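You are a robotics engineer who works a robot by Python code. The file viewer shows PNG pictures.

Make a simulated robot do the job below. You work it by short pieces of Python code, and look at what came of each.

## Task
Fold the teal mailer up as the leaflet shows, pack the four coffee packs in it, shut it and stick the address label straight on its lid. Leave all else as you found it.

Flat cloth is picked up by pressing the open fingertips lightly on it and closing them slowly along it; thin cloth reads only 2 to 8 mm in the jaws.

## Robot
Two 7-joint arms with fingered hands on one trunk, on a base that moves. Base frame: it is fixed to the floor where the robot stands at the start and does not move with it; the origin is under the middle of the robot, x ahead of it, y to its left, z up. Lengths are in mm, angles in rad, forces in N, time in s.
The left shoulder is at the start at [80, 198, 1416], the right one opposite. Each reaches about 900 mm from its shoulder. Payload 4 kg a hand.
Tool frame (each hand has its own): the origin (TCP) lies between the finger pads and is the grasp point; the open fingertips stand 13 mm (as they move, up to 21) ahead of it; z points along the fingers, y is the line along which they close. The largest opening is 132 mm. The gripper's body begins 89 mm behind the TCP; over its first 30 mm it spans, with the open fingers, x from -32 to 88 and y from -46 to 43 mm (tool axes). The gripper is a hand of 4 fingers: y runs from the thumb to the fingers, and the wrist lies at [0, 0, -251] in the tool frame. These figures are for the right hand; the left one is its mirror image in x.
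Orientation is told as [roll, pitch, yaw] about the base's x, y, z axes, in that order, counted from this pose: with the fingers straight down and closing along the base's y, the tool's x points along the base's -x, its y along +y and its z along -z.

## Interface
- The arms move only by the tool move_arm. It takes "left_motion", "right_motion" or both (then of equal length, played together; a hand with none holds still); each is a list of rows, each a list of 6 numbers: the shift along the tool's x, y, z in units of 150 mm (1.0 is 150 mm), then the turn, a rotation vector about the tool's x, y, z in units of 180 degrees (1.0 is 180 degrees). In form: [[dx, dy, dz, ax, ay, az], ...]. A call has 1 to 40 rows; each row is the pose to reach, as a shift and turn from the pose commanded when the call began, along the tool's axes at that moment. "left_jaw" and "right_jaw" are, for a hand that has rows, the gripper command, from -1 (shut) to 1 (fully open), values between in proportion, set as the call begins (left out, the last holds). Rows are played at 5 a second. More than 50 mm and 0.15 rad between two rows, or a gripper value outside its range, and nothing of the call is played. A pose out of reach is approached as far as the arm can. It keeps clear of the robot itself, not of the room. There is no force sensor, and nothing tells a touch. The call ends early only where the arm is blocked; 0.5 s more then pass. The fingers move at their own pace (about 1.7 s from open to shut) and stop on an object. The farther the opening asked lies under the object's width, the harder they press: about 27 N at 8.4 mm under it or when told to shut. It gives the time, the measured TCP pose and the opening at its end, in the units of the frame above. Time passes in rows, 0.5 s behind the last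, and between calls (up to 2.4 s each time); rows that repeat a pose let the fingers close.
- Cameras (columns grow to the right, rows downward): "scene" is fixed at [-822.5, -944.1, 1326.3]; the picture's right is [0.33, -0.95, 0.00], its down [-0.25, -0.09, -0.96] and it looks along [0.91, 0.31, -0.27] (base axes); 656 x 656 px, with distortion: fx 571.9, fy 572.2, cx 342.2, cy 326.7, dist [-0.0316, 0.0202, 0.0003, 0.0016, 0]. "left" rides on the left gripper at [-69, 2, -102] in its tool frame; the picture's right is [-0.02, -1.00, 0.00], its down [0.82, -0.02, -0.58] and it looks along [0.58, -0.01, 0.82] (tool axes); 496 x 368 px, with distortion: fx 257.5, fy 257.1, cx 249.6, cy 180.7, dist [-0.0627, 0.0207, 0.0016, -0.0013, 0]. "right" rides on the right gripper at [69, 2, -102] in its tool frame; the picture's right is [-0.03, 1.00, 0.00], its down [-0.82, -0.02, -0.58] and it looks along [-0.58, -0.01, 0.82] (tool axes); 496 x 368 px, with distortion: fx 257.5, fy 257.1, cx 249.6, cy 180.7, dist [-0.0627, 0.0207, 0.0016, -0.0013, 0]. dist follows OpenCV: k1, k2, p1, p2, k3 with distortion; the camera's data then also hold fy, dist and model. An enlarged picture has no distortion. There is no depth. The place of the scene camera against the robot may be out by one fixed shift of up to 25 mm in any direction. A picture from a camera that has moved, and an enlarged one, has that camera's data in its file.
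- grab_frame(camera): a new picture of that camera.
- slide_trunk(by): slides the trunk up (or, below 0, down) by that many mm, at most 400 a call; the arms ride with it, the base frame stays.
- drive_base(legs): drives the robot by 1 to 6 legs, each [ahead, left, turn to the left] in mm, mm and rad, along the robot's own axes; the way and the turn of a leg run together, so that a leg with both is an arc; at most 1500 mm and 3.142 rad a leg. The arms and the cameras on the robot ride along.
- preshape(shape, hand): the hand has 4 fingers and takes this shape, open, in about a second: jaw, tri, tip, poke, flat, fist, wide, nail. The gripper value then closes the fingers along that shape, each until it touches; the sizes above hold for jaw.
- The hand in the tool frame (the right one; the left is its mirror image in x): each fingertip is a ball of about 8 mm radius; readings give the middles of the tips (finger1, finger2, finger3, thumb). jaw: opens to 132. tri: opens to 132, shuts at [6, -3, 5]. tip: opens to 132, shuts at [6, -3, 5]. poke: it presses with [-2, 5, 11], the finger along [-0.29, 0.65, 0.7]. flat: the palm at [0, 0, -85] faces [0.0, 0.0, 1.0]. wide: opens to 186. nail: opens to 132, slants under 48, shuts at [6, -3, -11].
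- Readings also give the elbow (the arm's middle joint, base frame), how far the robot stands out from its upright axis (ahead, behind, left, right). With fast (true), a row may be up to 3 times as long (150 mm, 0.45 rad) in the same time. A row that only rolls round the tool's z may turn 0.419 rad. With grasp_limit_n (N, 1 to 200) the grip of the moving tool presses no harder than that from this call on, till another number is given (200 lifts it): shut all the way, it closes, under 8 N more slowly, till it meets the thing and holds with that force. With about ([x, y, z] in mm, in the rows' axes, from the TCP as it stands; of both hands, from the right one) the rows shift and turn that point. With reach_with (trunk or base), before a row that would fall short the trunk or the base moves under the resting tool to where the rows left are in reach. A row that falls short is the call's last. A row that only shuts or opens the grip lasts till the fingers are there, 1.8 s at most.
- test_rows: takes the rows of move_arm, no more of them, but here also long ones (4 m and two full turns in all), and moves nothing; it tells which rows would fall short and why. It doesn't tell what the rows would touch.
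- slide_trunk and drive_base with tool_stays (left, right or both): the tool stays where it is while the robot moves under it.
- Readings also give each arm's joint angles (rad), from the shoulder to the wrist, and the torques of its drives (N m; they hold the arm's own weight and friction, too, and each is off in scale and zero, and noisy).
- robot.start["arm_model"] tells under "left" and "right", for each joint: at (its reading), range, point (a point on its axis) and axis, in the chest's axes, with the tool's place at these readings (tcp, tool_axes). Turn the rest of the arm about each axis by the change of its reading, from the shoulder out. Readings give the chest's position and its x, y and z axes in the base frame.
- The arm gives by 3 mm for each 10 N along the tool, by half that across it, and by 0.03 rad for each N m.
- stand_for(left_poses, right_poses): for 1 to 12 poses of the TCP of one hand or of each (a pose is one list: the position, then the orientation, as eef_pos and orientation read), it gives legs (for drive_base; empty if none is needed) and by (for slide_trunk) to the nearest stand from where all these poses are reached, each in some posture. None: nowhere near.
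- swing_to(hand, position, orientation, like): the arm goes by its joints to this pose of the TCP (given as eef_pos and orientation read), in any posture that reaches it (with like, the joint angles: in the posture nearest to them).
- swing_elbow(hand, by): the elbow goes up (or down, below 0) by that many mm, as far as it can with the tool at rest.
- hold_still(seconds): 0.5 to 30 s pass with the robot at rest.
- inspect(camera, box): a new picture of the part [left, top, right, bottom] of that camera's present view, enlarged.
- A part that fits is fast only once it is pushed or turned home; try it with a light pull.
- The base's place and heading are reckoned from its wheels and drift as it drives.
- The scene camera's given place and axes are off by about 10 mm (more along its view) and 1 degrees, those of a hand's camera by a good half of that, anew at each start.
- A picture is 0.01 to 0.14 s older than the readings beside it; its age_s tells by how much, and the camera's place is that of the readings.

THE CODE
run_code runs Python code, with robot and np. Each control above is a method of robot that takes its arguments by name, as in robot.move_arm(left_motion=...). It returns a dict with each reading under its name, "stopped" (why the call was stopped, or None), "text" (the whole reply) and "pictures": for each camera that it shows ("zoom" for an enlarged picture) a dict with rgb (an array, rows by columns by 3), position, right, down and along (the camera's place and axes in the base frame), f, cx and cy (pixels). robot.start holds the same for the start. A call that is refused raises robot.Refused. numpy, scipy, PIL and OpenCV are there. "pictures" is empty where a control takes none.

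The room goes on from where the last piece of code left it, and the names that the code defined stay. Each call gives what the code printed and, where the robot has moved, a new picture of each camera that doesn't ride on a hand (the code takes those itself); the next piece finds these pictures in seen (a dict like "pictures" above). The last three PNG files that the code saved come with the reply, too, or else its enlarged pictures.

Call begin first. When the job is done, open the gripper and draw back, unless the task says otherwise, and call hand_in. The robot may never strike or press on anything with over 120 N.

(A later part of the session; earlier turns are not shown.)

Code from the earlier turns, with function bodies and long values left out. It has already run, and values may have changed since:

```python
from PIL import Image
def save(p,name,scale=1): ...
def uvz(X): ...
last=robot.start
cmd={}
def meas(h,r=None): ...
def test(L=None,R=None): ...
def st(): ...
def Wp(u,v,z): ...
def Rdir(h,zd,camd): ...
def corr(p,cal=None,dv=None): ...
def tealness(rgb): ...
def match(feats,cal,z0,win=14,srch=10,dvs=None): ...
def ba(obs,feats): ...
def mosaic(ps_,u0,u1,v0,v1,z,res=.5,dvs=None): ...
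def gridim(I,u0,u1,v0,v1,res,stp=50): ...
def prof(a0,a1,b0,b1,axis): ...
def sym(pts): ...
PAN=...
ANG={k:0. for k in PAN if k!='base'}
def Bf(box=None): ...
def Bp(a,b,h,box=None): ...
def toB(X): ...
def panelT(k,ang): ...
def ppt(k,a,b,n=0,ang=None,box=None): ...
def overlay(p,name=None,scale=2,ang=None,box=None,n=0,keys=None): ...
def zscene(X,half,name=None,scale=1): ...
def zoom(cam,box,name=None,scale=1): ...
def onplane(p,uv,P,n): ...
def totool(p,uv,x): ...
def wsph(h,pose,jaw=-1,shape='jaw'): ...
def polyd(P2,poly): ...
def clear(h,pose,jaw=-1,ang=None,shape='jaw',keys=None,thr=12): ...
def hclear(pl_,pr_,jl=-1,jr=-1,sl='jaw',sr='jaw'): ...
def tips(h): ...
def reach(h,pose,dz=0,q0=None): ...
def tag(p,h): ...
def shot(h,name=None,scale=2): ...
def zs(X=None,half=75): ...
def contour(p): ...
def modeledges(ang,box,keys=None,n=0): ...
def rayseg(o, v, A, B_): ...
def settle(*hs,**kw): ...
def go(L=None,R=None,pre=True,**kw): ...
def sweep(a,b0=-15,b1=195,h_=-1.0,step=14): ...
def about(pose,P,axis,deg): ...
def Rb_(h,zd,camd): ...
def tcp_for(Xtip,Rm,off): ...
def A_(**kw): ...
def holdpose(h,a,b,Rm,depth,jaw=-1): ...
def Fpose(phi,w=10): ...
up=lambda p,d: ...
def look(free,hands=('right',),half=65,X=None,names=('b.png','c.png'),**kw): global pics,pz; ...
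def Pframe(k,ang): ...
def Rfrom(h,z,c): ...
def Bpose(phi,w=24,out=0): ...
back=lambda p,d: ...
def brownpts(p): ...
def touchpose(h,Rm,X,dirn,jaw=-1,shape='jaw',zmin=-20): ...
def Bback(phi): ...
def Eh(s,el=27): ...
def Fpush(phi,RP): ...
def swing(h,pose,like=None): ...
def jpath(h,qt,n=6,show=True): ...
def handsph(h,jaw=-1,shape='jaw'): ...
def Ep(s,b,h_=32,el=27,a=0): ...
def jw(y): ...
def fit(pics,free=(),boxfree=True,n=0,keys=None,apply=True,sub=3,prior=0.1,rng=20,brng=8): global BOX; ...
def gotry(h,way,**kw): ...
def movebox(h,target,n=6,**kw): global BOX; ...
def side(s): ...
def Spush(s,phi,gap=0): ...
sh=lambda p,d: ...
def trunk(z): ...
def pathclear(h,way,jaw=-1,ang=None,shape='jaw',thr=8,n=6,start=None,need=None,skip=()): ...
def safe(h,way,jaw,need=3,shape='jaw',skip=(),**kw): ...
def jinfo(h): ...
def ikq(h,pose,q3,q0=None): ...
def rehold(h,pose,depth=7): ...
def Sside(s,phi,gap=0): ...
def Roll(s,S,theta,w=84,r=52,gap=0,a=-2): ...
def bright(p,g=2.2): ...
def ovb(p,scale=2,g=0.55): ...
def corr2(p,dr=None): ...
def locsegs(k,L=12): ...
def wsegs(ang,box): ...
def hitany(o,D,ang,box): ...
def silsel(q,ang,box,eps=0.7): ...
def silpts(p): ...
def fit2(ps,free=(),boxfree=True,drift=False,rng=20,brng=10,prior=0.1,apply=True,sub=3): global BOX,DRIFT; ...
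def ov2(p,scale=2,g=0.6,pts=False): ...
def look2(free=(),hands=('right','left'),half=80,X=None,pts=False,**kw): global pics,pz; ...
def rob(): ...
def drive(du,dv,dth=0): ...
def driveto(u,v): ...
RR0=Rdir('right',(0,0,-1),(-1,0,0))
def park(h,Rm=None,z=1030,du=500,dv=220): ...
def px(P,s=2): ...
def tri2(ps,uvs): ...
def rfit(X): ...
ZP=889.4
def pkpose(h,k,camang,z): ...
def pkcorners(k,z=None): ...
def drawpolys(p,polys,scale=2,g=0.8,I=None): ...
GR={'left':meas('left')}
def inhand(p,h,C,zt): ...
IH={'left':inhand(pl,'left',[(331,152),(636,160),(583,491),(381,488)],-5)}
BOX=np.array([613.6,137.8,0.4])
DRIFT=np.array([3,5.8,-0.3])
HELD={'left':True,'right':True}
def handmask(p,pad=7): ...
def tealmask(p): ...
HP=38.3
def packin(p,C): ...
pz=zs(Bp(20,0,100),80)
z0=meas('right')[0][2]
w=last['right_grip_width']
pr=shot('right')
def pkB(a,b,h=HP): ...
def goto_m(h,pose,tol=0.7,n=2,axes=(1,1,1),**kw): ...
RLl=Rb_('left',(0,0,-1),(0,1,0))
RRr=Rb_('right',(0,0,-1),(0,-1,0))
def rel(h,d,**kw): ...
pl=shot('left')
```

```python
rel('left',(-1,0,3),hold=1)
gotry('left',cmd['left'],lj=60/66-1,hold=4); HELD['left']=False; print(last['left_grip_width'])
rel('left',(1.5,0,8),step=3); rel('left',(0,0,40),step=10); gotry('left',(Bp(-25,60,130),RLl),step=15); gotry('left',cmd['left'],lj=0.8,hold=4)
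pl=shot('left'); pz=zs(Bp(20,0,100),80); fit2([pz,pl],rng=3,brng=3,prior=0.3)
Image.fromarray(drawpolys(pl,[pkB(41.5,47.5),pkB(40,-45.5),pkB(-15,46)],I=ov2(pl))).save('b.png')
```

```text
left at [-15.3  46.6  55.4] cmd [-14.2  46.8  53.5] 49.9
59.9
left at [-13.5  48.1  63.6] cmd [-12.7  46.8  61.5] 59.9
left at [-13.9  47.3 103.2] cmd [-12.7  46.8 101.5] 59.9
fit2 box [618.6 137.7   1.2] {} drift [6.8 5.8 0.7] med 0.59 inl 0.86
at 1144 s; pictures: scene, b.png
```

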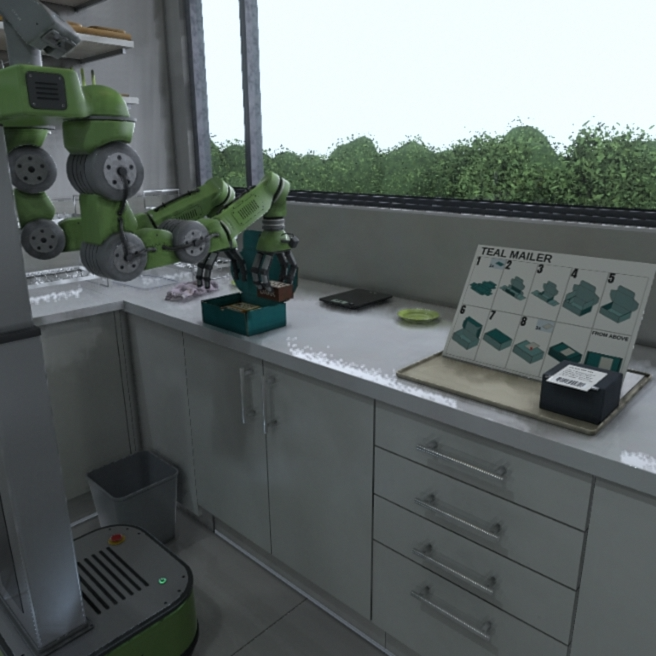

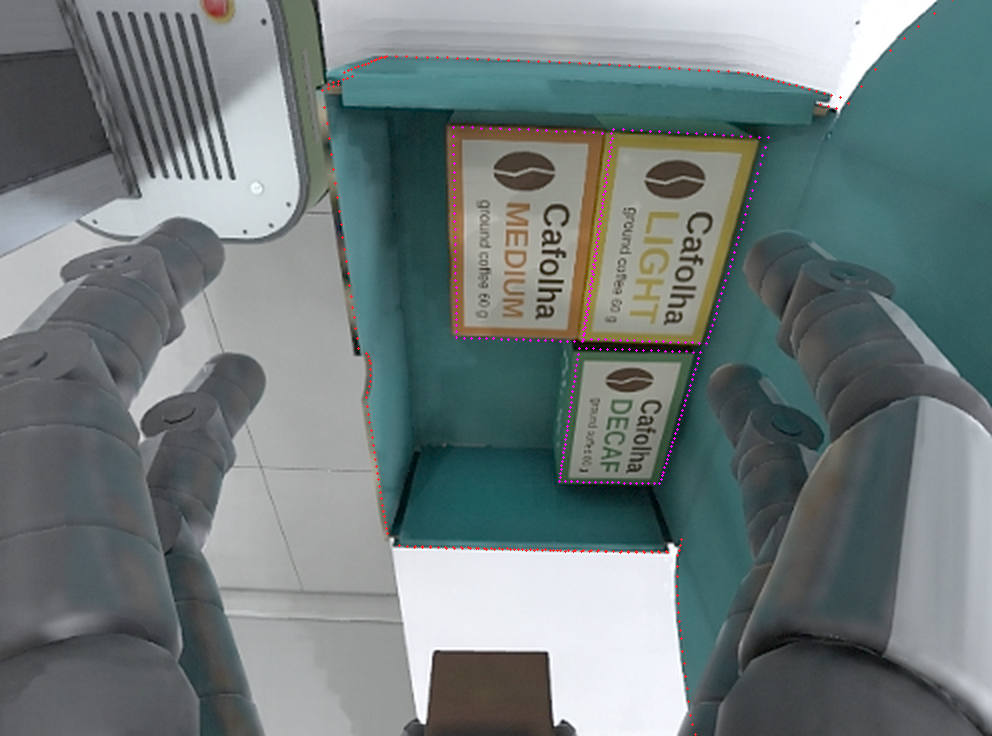

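```python
rM=packin(pl,[(446,125),(603,131),(576,340),(454,336)]); rD=packin(pl,[(573,349),(697,352),(660,486),(559,484)])
RLl=Rb_('left',(0,0,-1),(0,1,0)); RRr=Rb_('right',(0,0,-1),(0,-1,0))
gotry('left',(Bp(-25,150,150),RLl),step=25)
bT=rM[0][1]-92-2.2; aT=rD[0][0]-56-3.5
gotry('right',[(Bp(aT,bT,135),RRr),(Bp(aT,bT,90),RRr)],step=15); settle('right'); goto_m('right',(Bp(aT,bT,82),RRr),step=3)
rel('right',(0,0,-14),step=3,hold=1)
pr=shot('right'); pl=shot('left'); Image.fromarray(np.vstack([ov2(pr),ov2(pl)])).save('b.png')
```

```text
pack a,b [-17.3  46.6] yaw 90.4 size 87.9 54.9
pack a,b [ 39.3 -46.9] yaw 91.2 size 89.9 56.8
right at [-20.8 -47.3  81.5]
right at [-20.  -46.8  68.3] cmd [-19.6 -48.   68.7] 50.3
at 1152 s; pictures: scene, b.png
```

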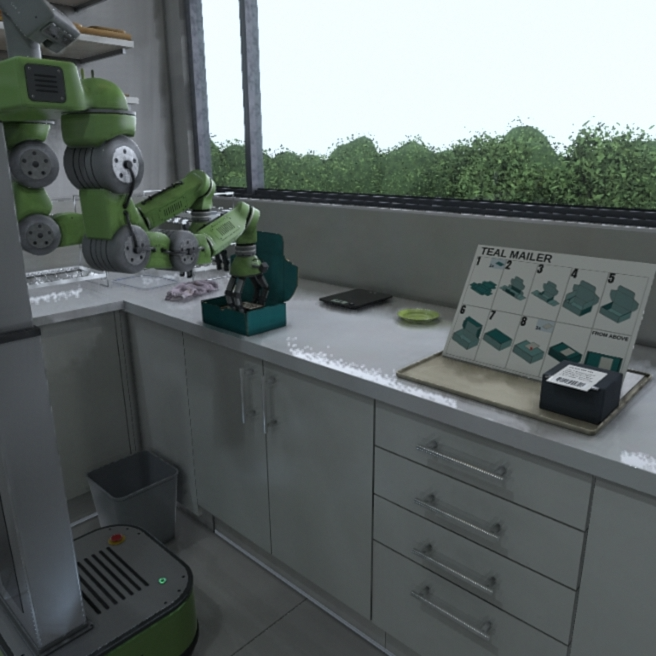

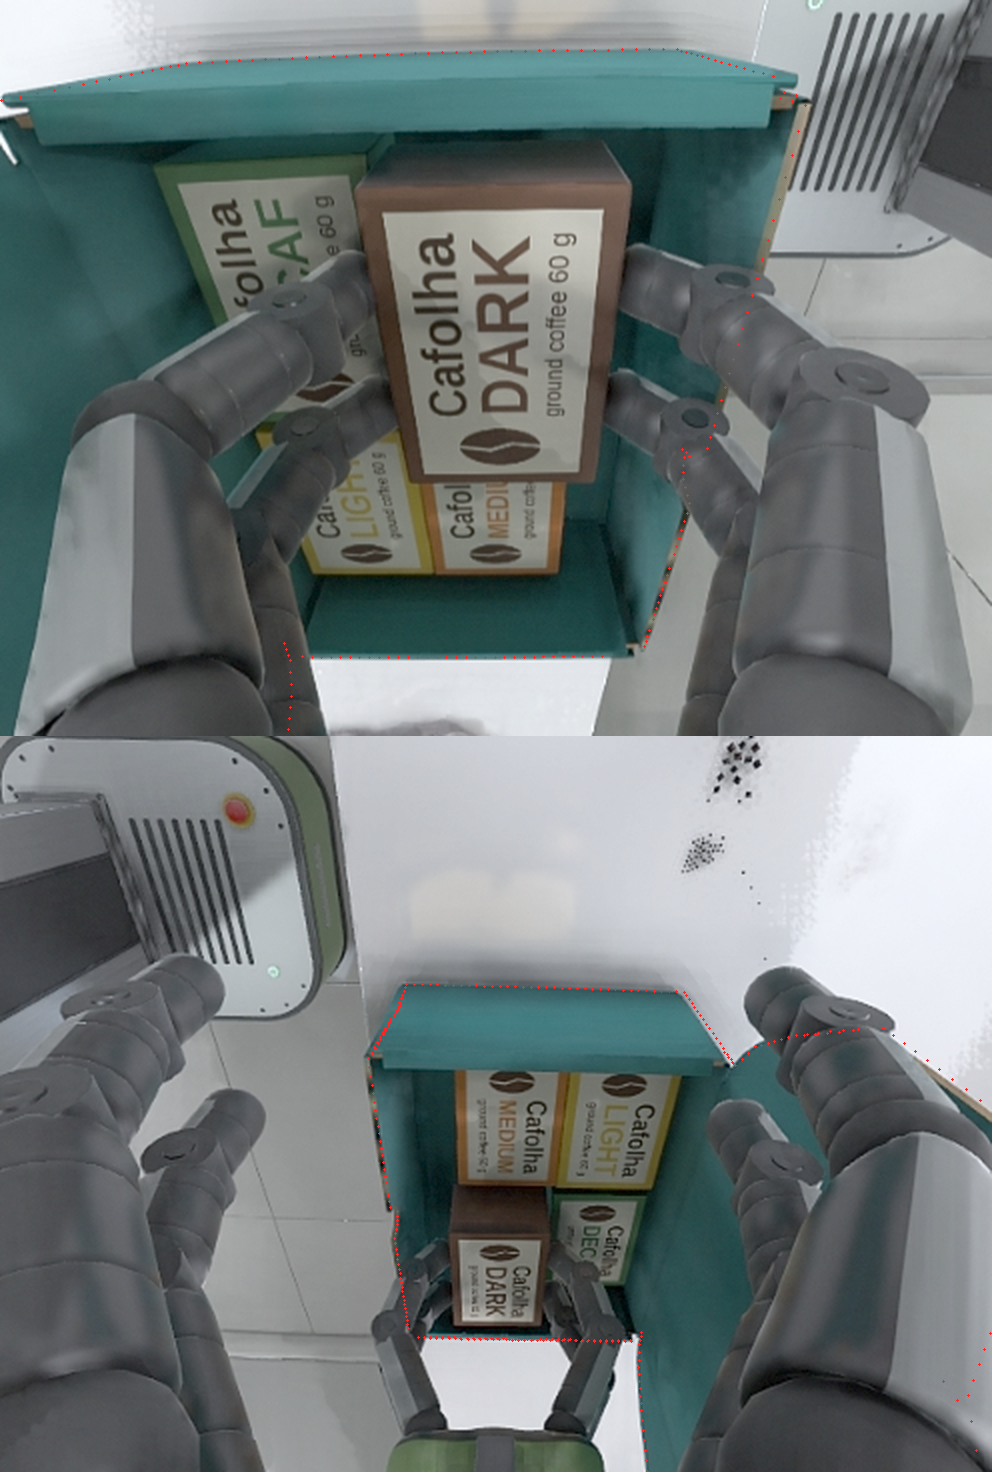

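```python
rel('right',(1,0,-6),step=3); rel('right',(3.5,1,0),step=1.5,hold=1); rel('right',(-1,0,-9.5),step=2,hold=2)
gotry('right',cmd['right'],rj=60/66-1,hold=4); HELD['right']=False; print(last['right_grip_width'])
rel('right',(1,0,8),step=3); rel('right',(0,0,40),step=10); gotry('right',(Bp(-25,-80,135),RRr),step=15); gotry('right',cmd['right'],rj=0.8,hold=4)
look2(('lid',),rng=3,brng=3,prior=0.3)
```

```text
right at [-19.3 -49.1  63.5] cmd [-18.6 -48.   62.7] 50.3
right at [-16.2 -46.9  61.8] cmd [-15.1 -47.   62.7] 50.5
right at [-17.8 -46.3  54.2] cmd [-16.1 -47.   53.2] 50.4
59.5
right at [-17.9 -44.7  60.8] cmd [-15.1 -47.   61.2] 59.4
right at [-14.7 -48.  100.1] cmd [-15.1 -47.  101.2] 59.4
fit2 box [619.1 138.3   1.3] {'lid': 1.0} drift [6.8 5.8 0.7] med 0.66 inl 0.84
at 1163 s; pictures: scene, a.png, b.png
```

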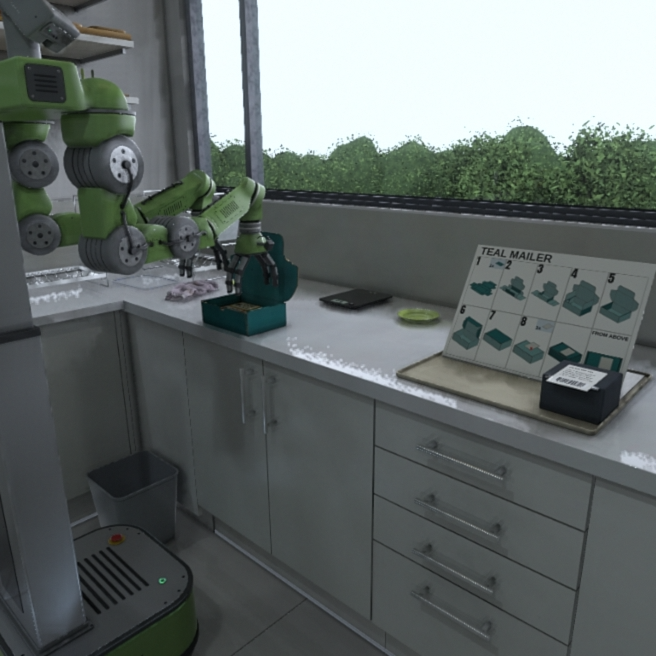

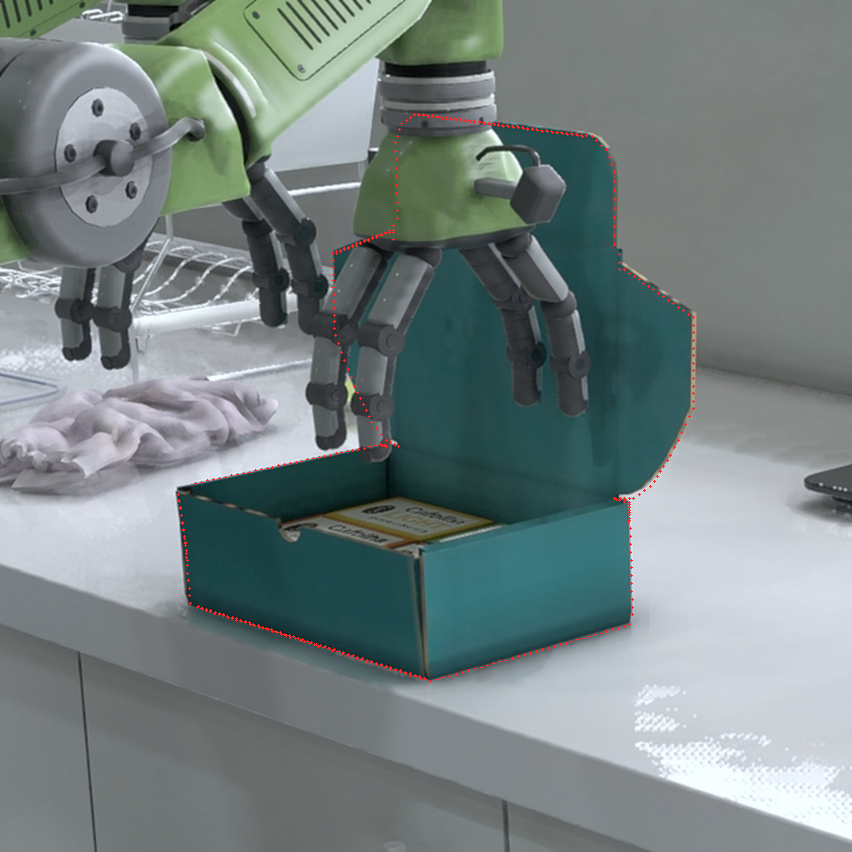

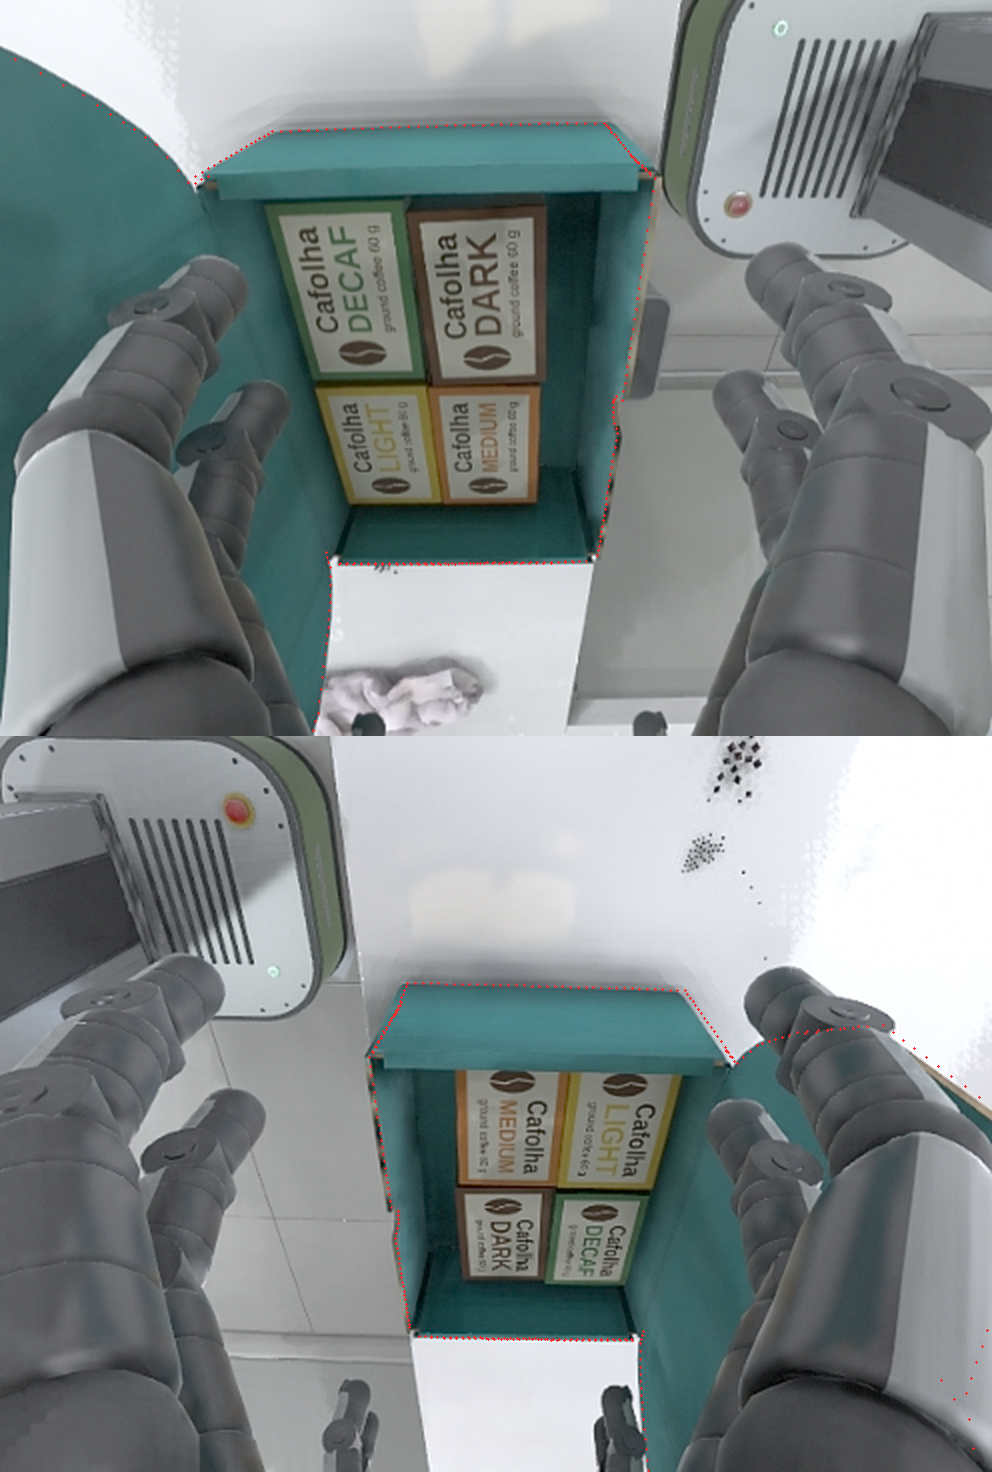

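```python
def mind(h,pose,k,ang,jaw=-1,shape='jaw'):
    C,r=wsph(h,pose,jaw,shape); Rk,t=panelT(k,ang); Lc=(toB(C)-t)@Rk; d=np.hypot(polyd(Lc[:,:2],PAN[k][3]),Lc[:,2])-r-1.5; i=d.argmin(); return d[i],Lc[i]
def pn(k,ang):
    return Bf()[1]@panelT(k,ang)[0][:,2]
def contact(h,Rm,tiploc,k,a,b,ang,gap=0,jaw=-1,side=-1):
    """place tool point tiploc over (a,b) of panel k on its outer side, slide along the normal until the hand is gap away"""
    n=side*pn(k,ang); X=ppt(k,a,b,0,ang)-Rm@np.array(tiploc,float); s=45.
    for i in range(30):
        d,_=mind(h,(X+n*s,Rm),k,ang,jaw)
        if abs(d-gap)<0.05: break
        s-=(d-gap)
    return (X+n*s,Rm)
def Dpush(s,phi,gap=0,d=46,y=98,tilt=8,psi0=50):
    h,n=side(s); ang=A_(**{'d'+n:phi}); psi=np.radians(max(psi0,phi)); cam=np.array([np.cos(psi),s*np.sin(psi),0]); t=np.radians(tilt)
    Rm=Rb_(h,np.array([0,0,-1])*np.cos(t)-cam*np.sin(t),cam); return contact(h,Rm,(18*s,0,5),'d'+n,140+y,s*(97+d),ang,gap)
def Lhold(s,b=45,y=122): 
    h,n=side(s); return (ppt('lid',140+y,s*b,0),Rb_(h,(0,0,-1),(0,s,0)))
for phi in (0,20,45,70,90,112):
    p=Dpush(-1,phi); ang=A_(dR=phi); print(phi,np.round(toB(p[0]),0),'contact',np.round(mind('right',p,'dR',ang)[1],0),clear('right',p,-1,ang),'hands',hclear(Lhold(1),p))
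print(np.round(toB(Lhold(1)[0]),1),clear('left',Lhold(1),-0.1),clear('left',Lhold(1,y=130),-0.1))
wayL=[(Bp(-10,200,198),RLl),Lhold(1,205,130),Lhold(1,45,130),Lhold(1)]
p0=Dpush(-1,0,gap=10); a0=toB(p0[0]); wayR=[(Bp(-10,-225,a0[2]),RRr),(Bp(a0[0],-225,a0[2]),p0[1]),p0]+[Dpush(-1,f) for f in (0,20,45,70,90,112)]
print(test(L=wayL)[:300]); print(test(R=wayR)[:400]); st()
```

```text
0 [ 118. -157.  168.] contact [ 251. -159.  -11.] {'dR': 0.0} hands 123.5
20 [  92. -161.  169.] contact [ 249. -161.  -10.] {'dR': 0.0} hands 123.8
45 [  65. -151.  170.] contact [ 245. -157.  -10.] {'lid': 9.1, 'dR': 0.0} hands 110.6
70 [  45. -139.  170.] contact [ 253. -121.  -12.] {'lid': 5.7, 'tuck': 9.3, 'dR': 0.0} hands 106.6
90 [  32. -125.  170.] contact [ 253. -121.  -11.] {'lid': 6.0, 'tuck': 9.2, 'dR': -0.0} hands 93.7
112 [  25. -106.  170.] contact [ 238. -149.   -9.] {'lid': 6.3, 'tuck': 8.8, 'dR': -0.0} hands 77.2
[ 79.2  45.  190.3] {'tuck': 5.7} {}
every row is in reach
left fingertips at the last pose, as now bent (base frame): [[657.0, -55.0, 1037.0], [645.0, -89.0, 1037.0], [769.0, -138.0, 1037.0], [782.0, -105.0, 1037.0]]
every row is in reach
right fingertips at the last pose, as now bent (base frame): [[547.0, -183.0, 1013.0], [572.0, -158.0, 1019.0], [670.0, -250.0, 1019.0], [646.0, -277.0, 1014.0]]
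left uvz [ 590.   287.6 1003.2] err [-0.6  0.4  2. ] aerr 0.008 grip 120.2 q [-0.1, -0.06, 1.48, 0.56, 1.08, -2.62, -1.95]
right uvz [593.6  57.1 986.1] err [-1.6 -0.1 -0.1] aerr 0.006 grip 118.6 q [-0.26, -0.0, 1.39, 0.56, 1.0, -2.52, -1.9]
t 1163.4 base [101.4, 101.4, -0.387] chest [106.0, 100.6, 1322.7]
at 1163 s; pictures: scene
```

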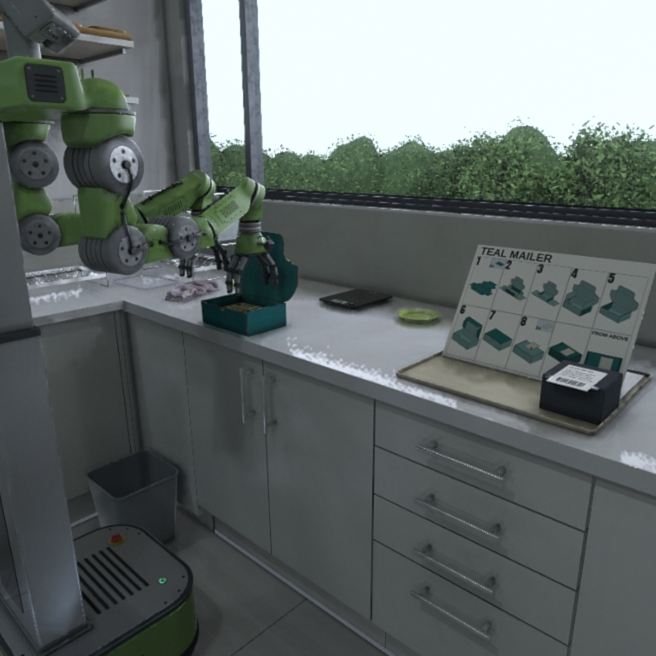

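```python
def Dpush(s,phi,gap=0,d=46,y=96,tilt=14,psi0=50):
    h,n=side(s); ang=A_(**{'d'+n:phi}); psi=np.radians(max(psi0,phi)); cam=np.array([np.cos(psi),s*np.sin(psi),0]); t=np.radians(tilt)
    Rm=Rb_(h,np.array([0,0,-1])*np.cos(t)-cam*np.sin(t),cam); return contact(h,Rm,(18*s,0,5),'d'+n,140+y,s*(97+d),ang,gap)
for phi in (0,20,45,70,90,112):
    p=Dpush(-1,phi); ang=A_(dR=phi); print(phi,np.round(toB(p[0]),0),'contact',np.round(mind('right',p,'dR',ang)[1],0),clear('right',p,-1,ang))
jH=-0.1
safe('left',[(Bp(-25,215,198),RLl)],jH); safe('left',[Lhold(1,215,130)],jH); safe('left',[Lhold(1,45,130)],jH,step=15); settle('left')
p0=Dpush(-1,0,gap=10); a0=toB(p0[0])
safe('right',[(Bp(-25,-235,a0[2]),RRr)],0.8); gotry('right',cmd['right'],rj=-1,hold=6,grasp_limit_n=200)
safe('right',[(Bp(a0[0],-235,a0[2]),p0[1]),p0],-1); settle('right'); st()
look2(('lid','dR'),rng=4,brng=3,prior=0.3,X=Bp(50,-20,150))
```

```text
0 [ 116. -157.  164.] contact [ 249. -160.  -11.] {'dR': 0.0}
20 [  91. -160.  165.] contact [ 247. -161.  -10.] {'dR': 0.0}
45 [  65. -151.  166.] contact [ 240. -154.  -10.] {'dR': 0.0}
70 [  45. -139.  166.] contact [ 236. -137.  -10.] {'lid': 9.1, 'dR': 0.0}
90 [  32. -125.  166.] contact [ 236. -137.   -9.] {'lid': 9.5, 'dR': -0.0}
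112 [  25. -106.  166.] contact [ 236. -149.   -9.] {'lid': 10.0, 'dR': -0.0}
Traceback (most recent call last):
  File "code152", line 10, in <module>
    safe('right',[(Bp(a0[0],-235,a0[2]),p0[1]),p0],-1); settle('right'); st()
    ~~~~^^^^^^^^^^^^^^^^^^^^^^^^^^^^^^^^^^^^^^^^^^^^^^
  File "code93", line 16, in safe
    return gotry(h,way,**kw)
  File "code77", line 5, in gotry
    return go(**{('L' if h=='left' else 'R'):way},**kw)
  File "code29", line 9, in go
    if 'every row is in reach' not in t: raise RuntimeError('PRETEST '+' | '.join(l for l in t.split('\n') if 'fingertips' not in l))
                                         ^^^^^^^^^^^^^^^^^^^^^^^^^^^^^^^^^^^^^^^^^^^^^^^^^^^^^^^^^^^^^^^^^^^^^^^^^^^^^^^^^^^^^^^^^^^^
RuntimeError: PRETEST right hand would fall short: row 1, 2 (row 1: joint 7 at its end (1 is at the shoulder); short by 12.0 mm and 0.052 rad; no clear posture reaches the last pose from here; it does with the base 100.0 mm ahead and 0.0 to the left; it does with the tool turned by [-0.122, -0.227, -0.052] rad about the base axes; with reach_with the robot looks for a place from which the rows are in reach)
at 1178 s; pictures: scene
```

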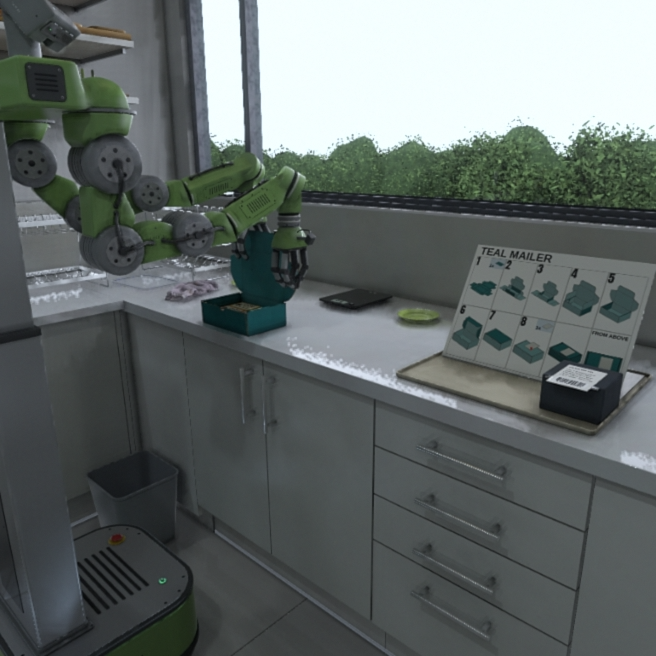

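```python
def Dpush(s,phi,gap=0,d=46,y=97,psi0=55):
    h,n=side(s); ang=A_(**{'d'+n:phi}); psi=np.radians(max(psi0,phi)); cam=np.array([np.cos(psi),s*np.sin(psi),0]); t=np.radians(np.interp(phi,[0,60],[3,14]))
    Rm=Rb_(h,np.array([0,0,-1])*np.cos(t)-cam*np.sin(t),cam); return contact(h,Rm,(18*s,0,5),'d'+n,140+y,s*(97+d),ang,gap)
for phi in (0,20,45,70,90,112):
    p=Dpush(-1,phi); ang=A_(dR=phi); print(phi,np.round(toB(p[0]),0),'contact',np.round(mind('right',p,'dR',ang)[1],0),clear('right',p,-1,ang))
p0=Dpush(-1,0,gap=9); a0=toB(p0[0])
print(test(R=[(Bp(a0[0],-235,a0[2]),p0[1]),p0]+[Dpush(-1,f) for f in (0,20,45,70,90,112)])[:300])
safe('right',[(Bp(a0[0],-235,a0[2]),p0[1]),p0],-1); settle('right'); st()
look2(('lid','dR'),rng=4,brng=3,prior=0.3,X=Bp(50,-20,150))
```

```text
0 [ 120. -158.  168.] contact [ 255. -158.  -11.] {'dR': 0.0}
20 [  93. -163.  168.] contact [ 250. -162.  -10.] {'dR': 0.0}
45 [  65. -153.  168.] contact [ 243. -157.  -10.] {'dR': 0.0}
70 [  45. -139.  167.] contact [ 237. -137.  -10.] {'lid': 9.1, 'dR': 0.0}
90 [  32. -125.  167.] contact [ 237. -137.   -9.] {'lid': 9.6, 'dR': -0.0}
112 [  25. -106.  167.] contact [ 237. -149.   -9.] {'lid': 10.0, 'dR': -0.0}
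every row is in reach
right fingertips at the last pose, as now bent (base frame): [[593.0, -225.0, 1009.0], [618.0, -201.0, 1018.0], [625.0, -207.0, 1018.0], [599.0, -232.0, 1010.0]]
left uvz [ 696.2  184.7 1049.4] err [-1.5 -0.3 -0.1] aerr 0.007 grip 59.2 q [-0.26, 0.7, 0.93, 0.27, 0.91, -2.41, -1.95]
right uvz [ 752.3  -17.7 1020.1] err [-0.1 -0.9  0.9] aerr 0.006 grip 0.0 q [-0.05, 1.02, 0.38, 0.4, 0.89, -2.3, -2.87]
t 1183.0 base [101.4, 101.4, -0.387] chest [107.3, 99.7, 1323.9]
fit2 box [618.7 138.    1.2] {'lid': 1.1, 'dR': -2.1} drift [6.8 5.8 0.7] med 0.62 inl 0.72
at 1183 s; pictures: scene, a.png, b.png
```

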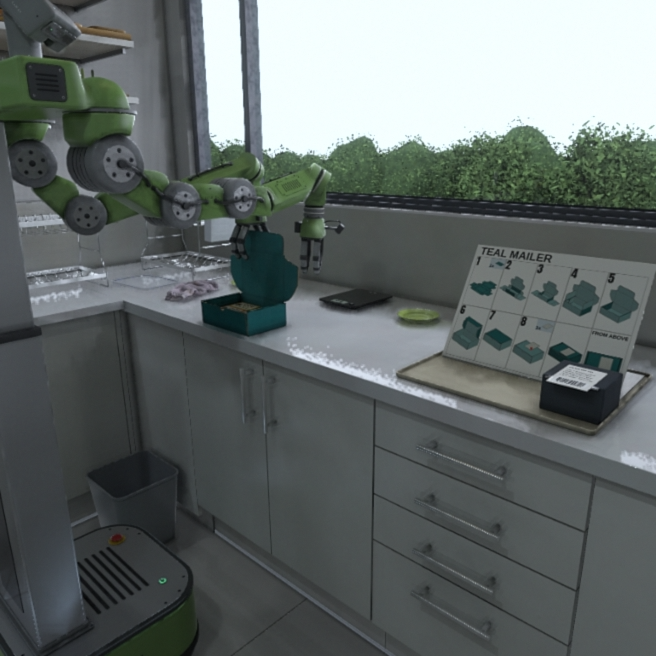

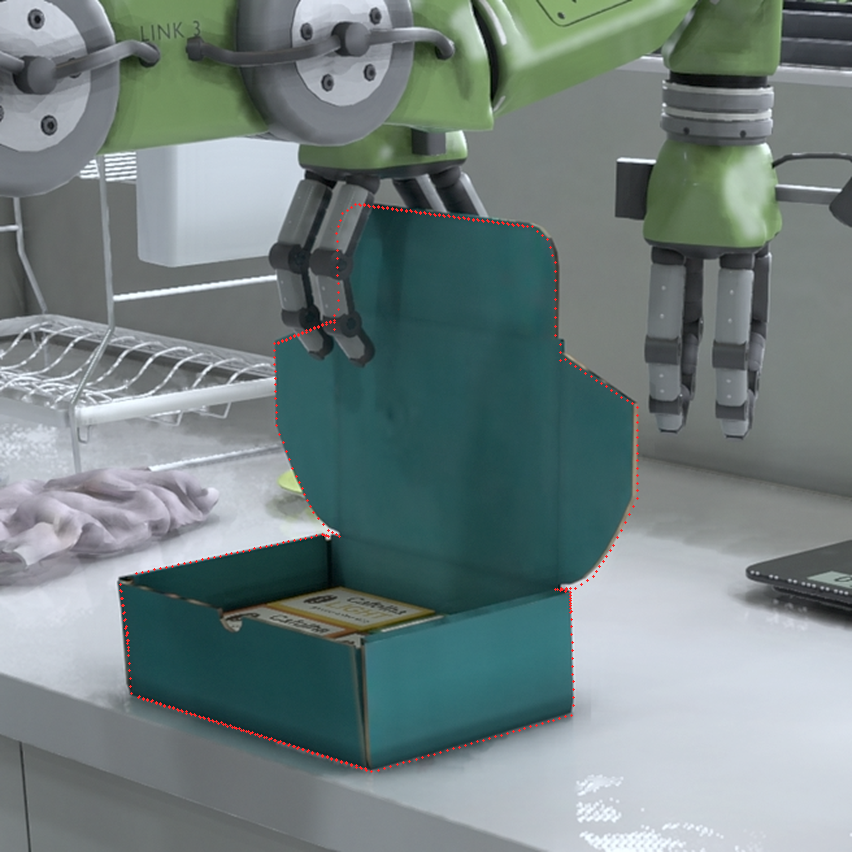

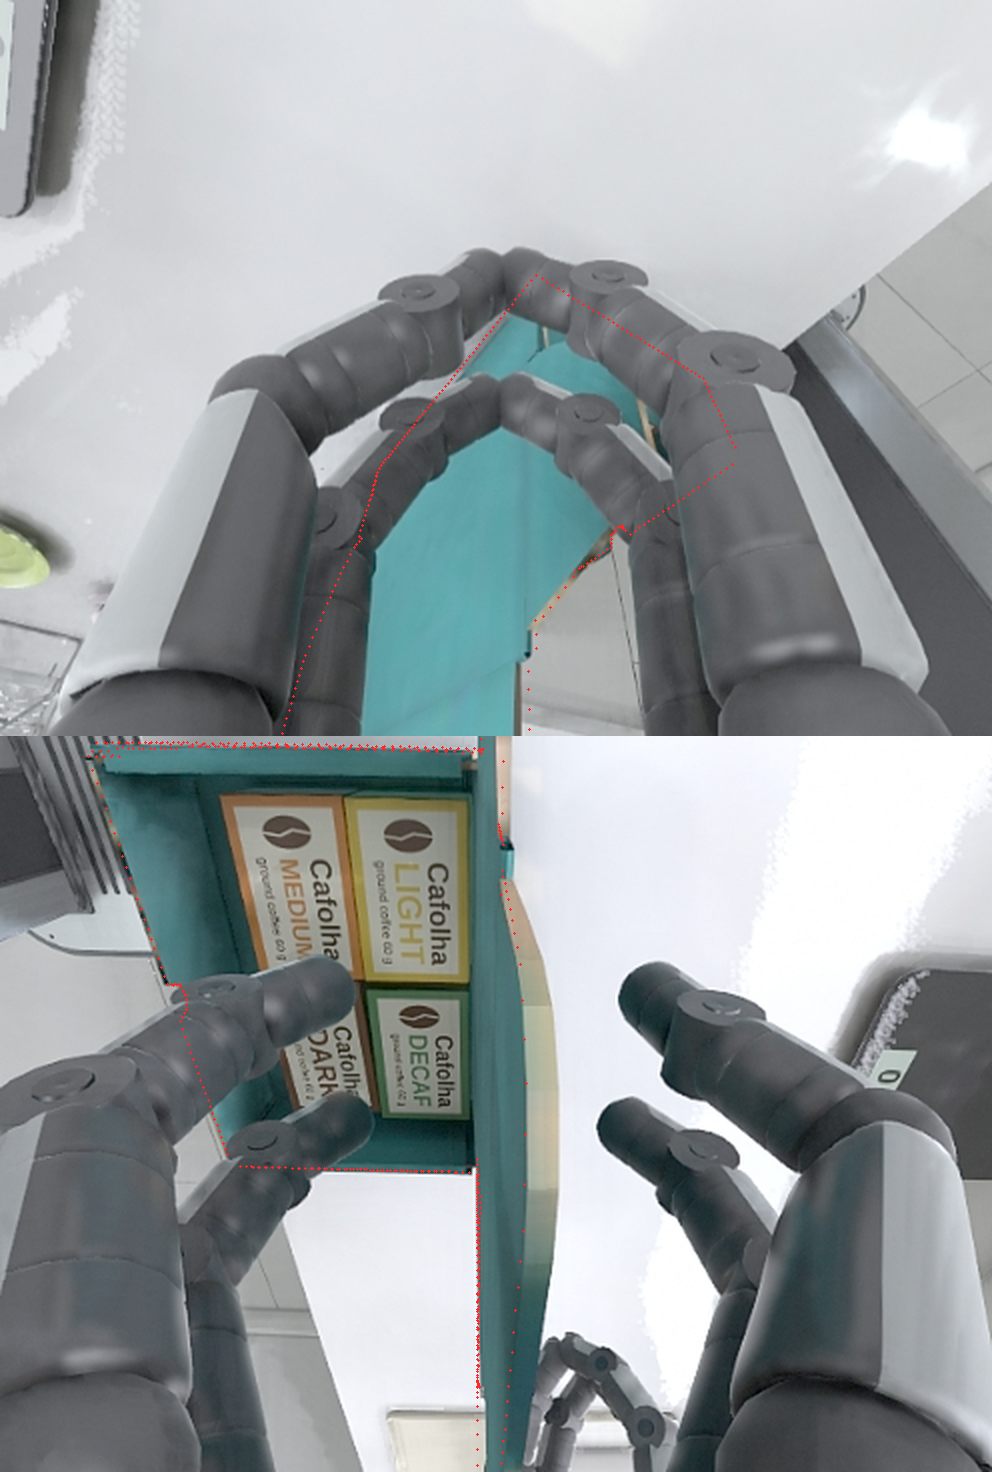

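```python
ANG['dR']=0
gotry('left',up(cmd['left'],-6),step=3); gotry('left',cmd['left'],lj=-1,hold=8,grasp_limit_n=15); print(last['left_grip_width'])
gotry('right',[Dpush(-1,f) for f in range(0,61,10)],step=6); st()
ANG['dR']=60; look2(('dR','lid'),rng=15,brng=3,prior=0.1,X=Bp(50,-40,140),half=70)
```

```text
0.7
left uvz [ 696.1  184.1 1042.3] err [-1.5 -0.9 -1.2] aerr 0.008 grip 0.9 q [-0.26, 0.69, 0.92, 0.28, 0.9, -2.4, -1.96]
right uvz [ 674.1   -5.6 1019. ] err [-0.1 -0.3  0.8] aerr 0.003 grip 0.0 q [-0.01, 0.58, 0.98, 0.27, 1.26, -2.56, -2.57]
t 1192.5 base [101.4, 101.4, -0.387] chest [106.9, 99.6, 1323.9]
fit2 box [615.7 141.   -1.8] {'dR': 51.9, 'lid': 1.4} drift [6.8 5.8 0.7] med 1.77 inl 0.46
at 1193 s; pictures: scene, a.png, b.png
```

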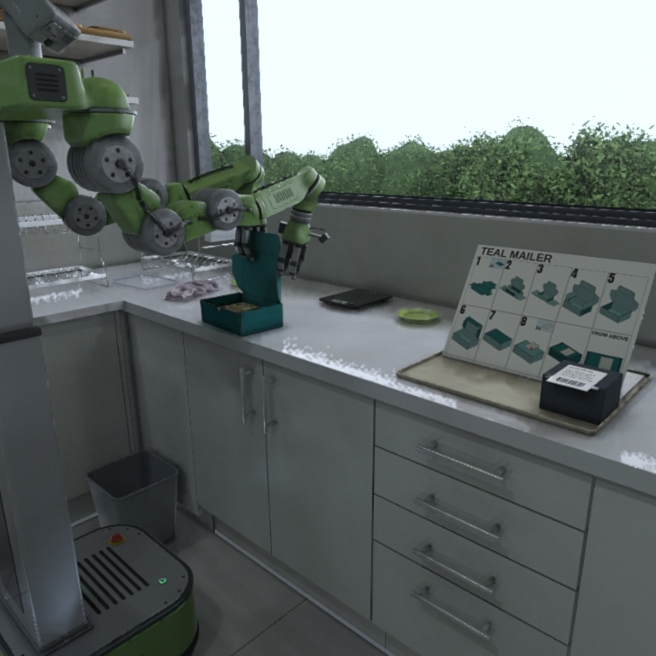

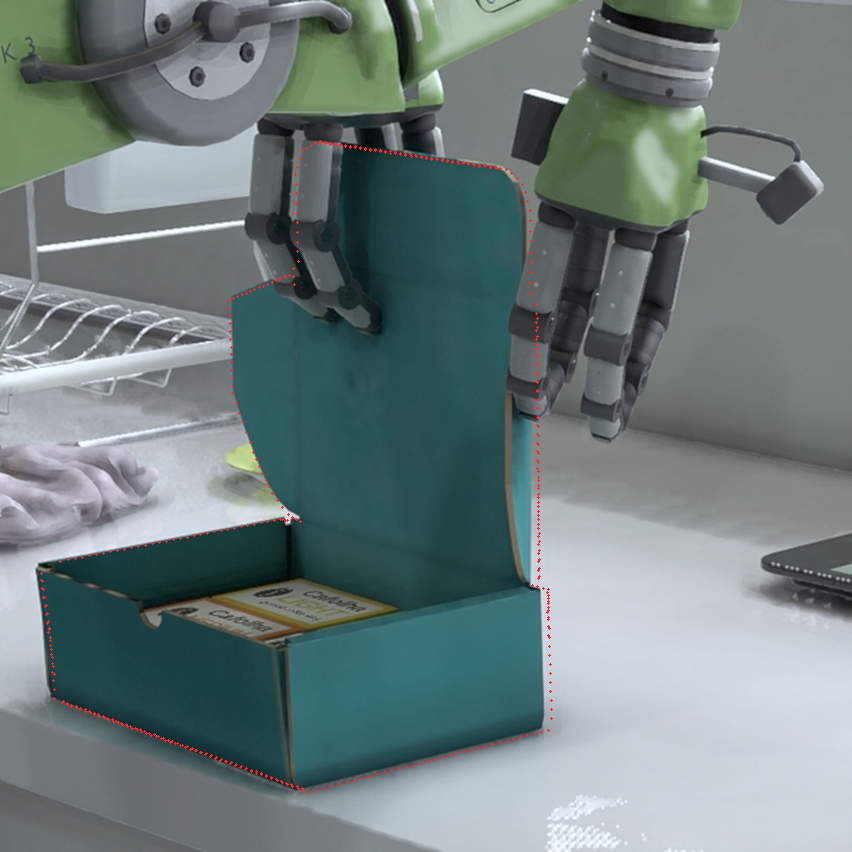

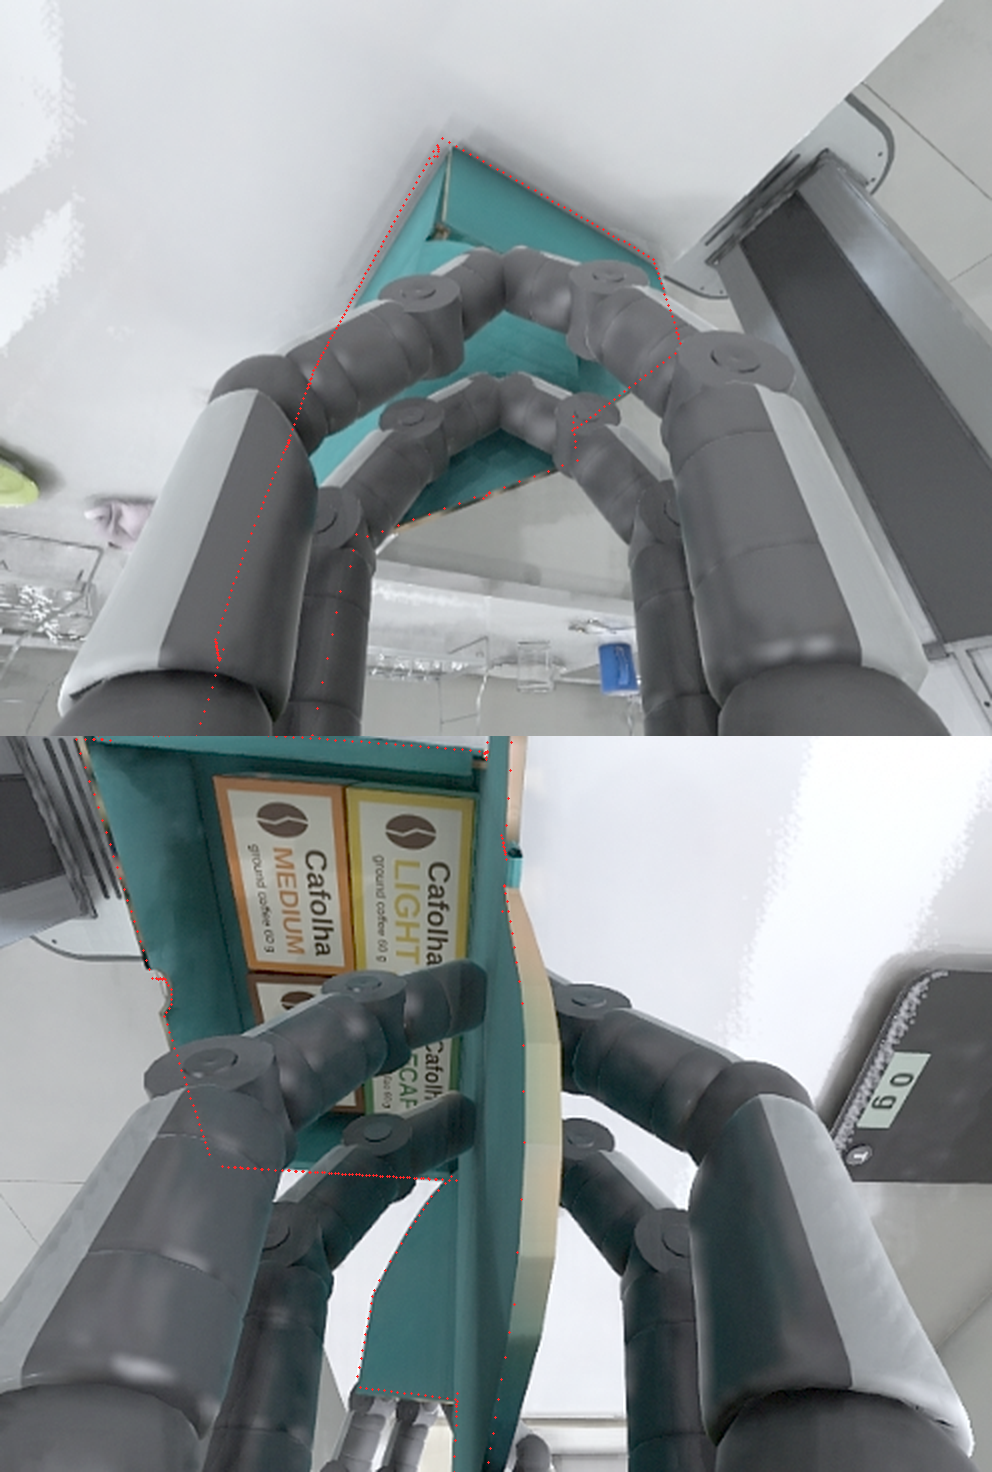

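```python
fit2([pz]+pics,free=('dR','lid','B'),rng=5,brng=8); print(ANG['B'],ANG['lid'])
Image.fromarray(ov2(pz,1.3,0.75)).save('a.png'); Image.fromarray(np.vstack([ov2(p) for p in pics])).save('b.png')
print(mind('right',meas('right'),'dR',ANG), np.round(toB(meas('left')[0]),1), np.round(toB(ppt('lid',262,45)),1))
```

```text
fit2 box [614.4 143.7  -3.2] {'dR': 46.9, 'lid': 1.5, 'B': 87.0} drift [6.8 5.8 0.7] med 0.71 inl 0.61
87.03336830693709 1.5081840314023187
(np.float64(-1.1267061084023329), array([ 251.6, -156.9,  -10.3])) [ 79.3  44.9 191.1] [ 78.2  45.  190.4]
at 1193 s; pictures: a.png, b.png
```

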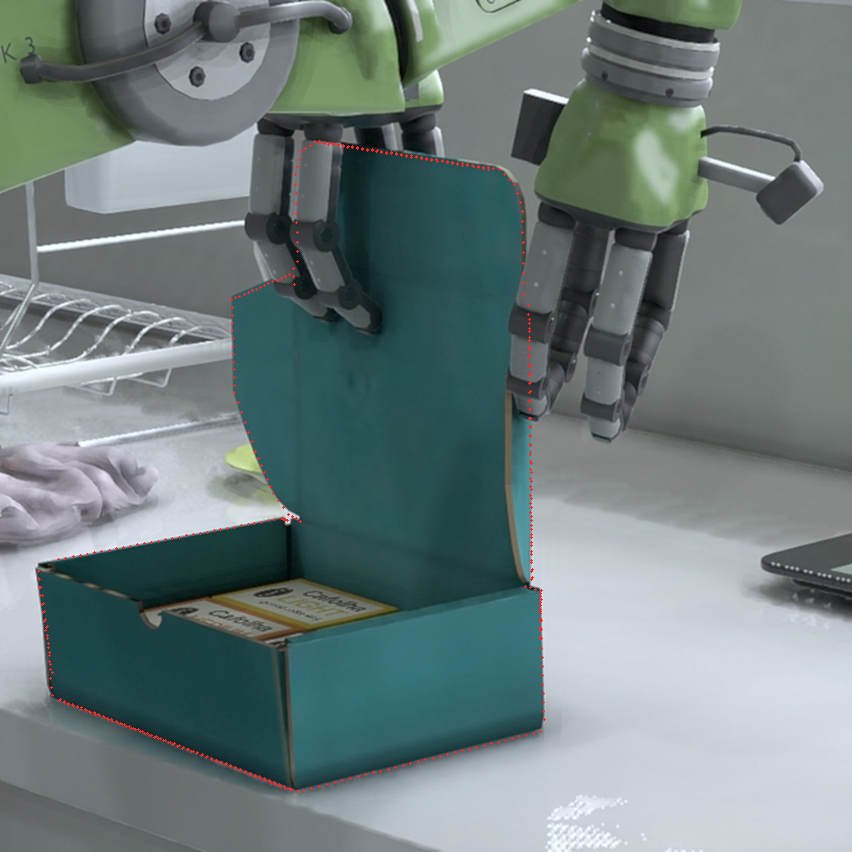

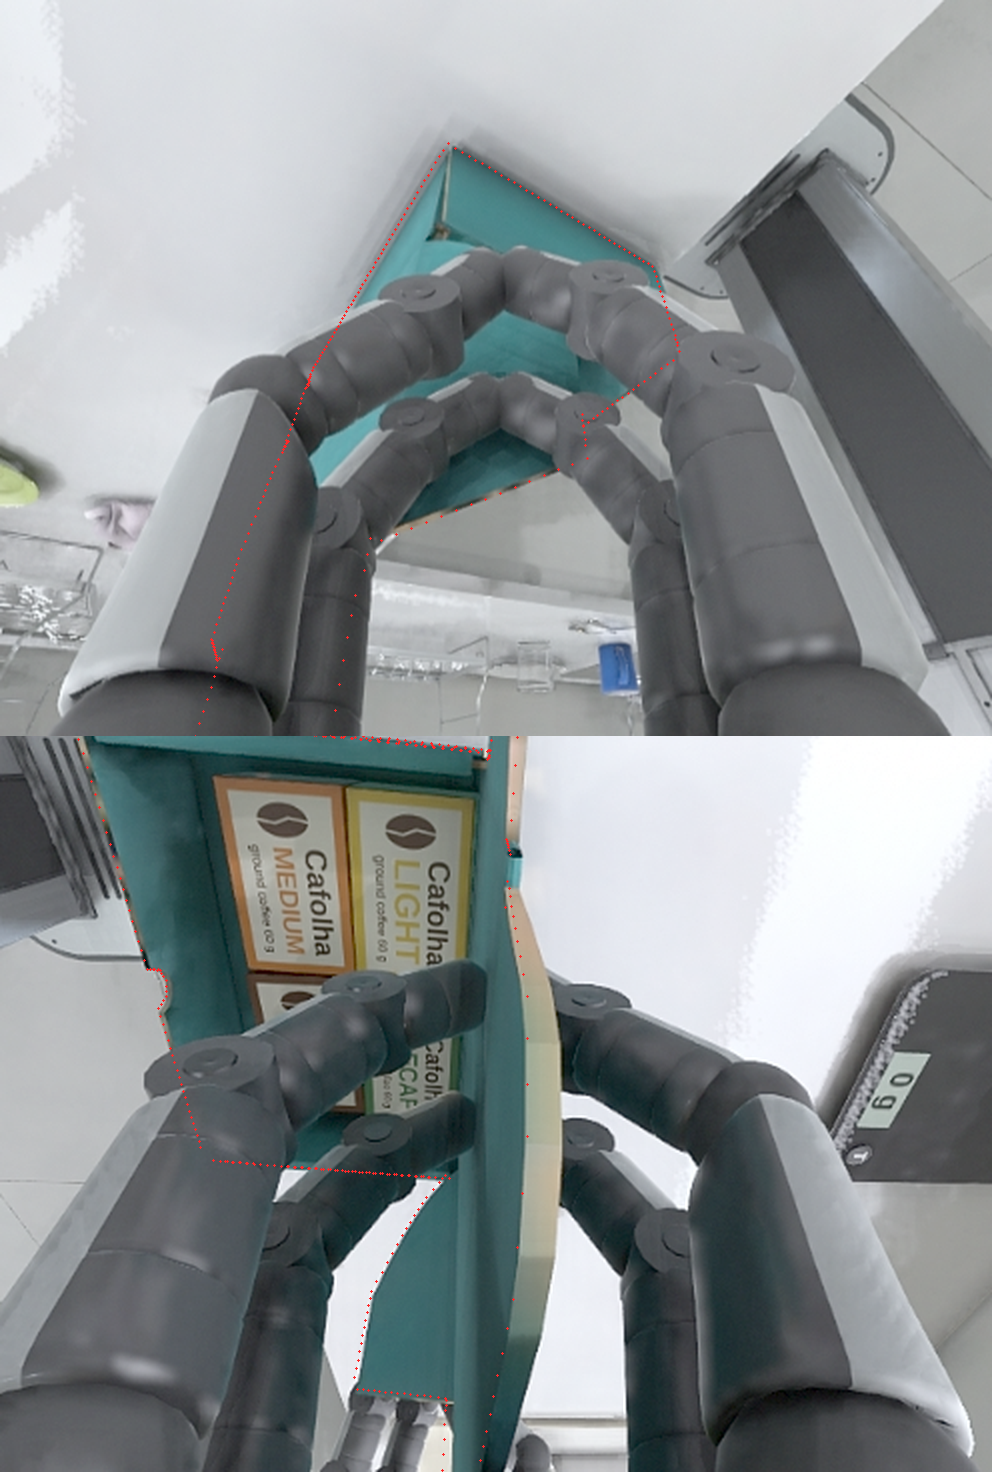

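```python
gotry('left',cmd['left'],lj=-1,hold=3,grasp_limit_n=200)
gotry('right',[Dpush(-1,f) for f in range(50,91,10)],step=6); st()
ANG['dR']=85; look2(('dR','lid'),rng=15,brng=10,prior=0.1,X=Bp(50,-40,140),half=70)
print(mind('right',meas('right'),'dR',ANG))
```

```text
left uvz [ 695.9  184.7 1042.3] err [-1.8 -0.3 -1.2] aerr 0.012 grip 1.3 q [-0.26, 0.7, 0.92, 0.27, 0.91, -2.4, -1.96]
right uvz [ 637.9   17.2 1019.4] err [-1.1  0.3  1.2] aerr 0.005 grip 0.0 q [-0.03, 0.17, 1.4, 0.36, 1.19, -2.43, -2.03]
t 1198.2 base [101.4, 101.5, -0.387] chest [106.1, 99.6, 1321.0]
fit2 box [613.8 144.6  -2.9] {'dR': 89.7, 'lid': 1.2} drift [6.8 5.8 0.7] med 0.66 inl 0.60
(np.float64(0.5112503645360604), array([ 237.8, -150.6,  -10. ]))
at 1198 s; pictures: scene, a.png, b.png
```

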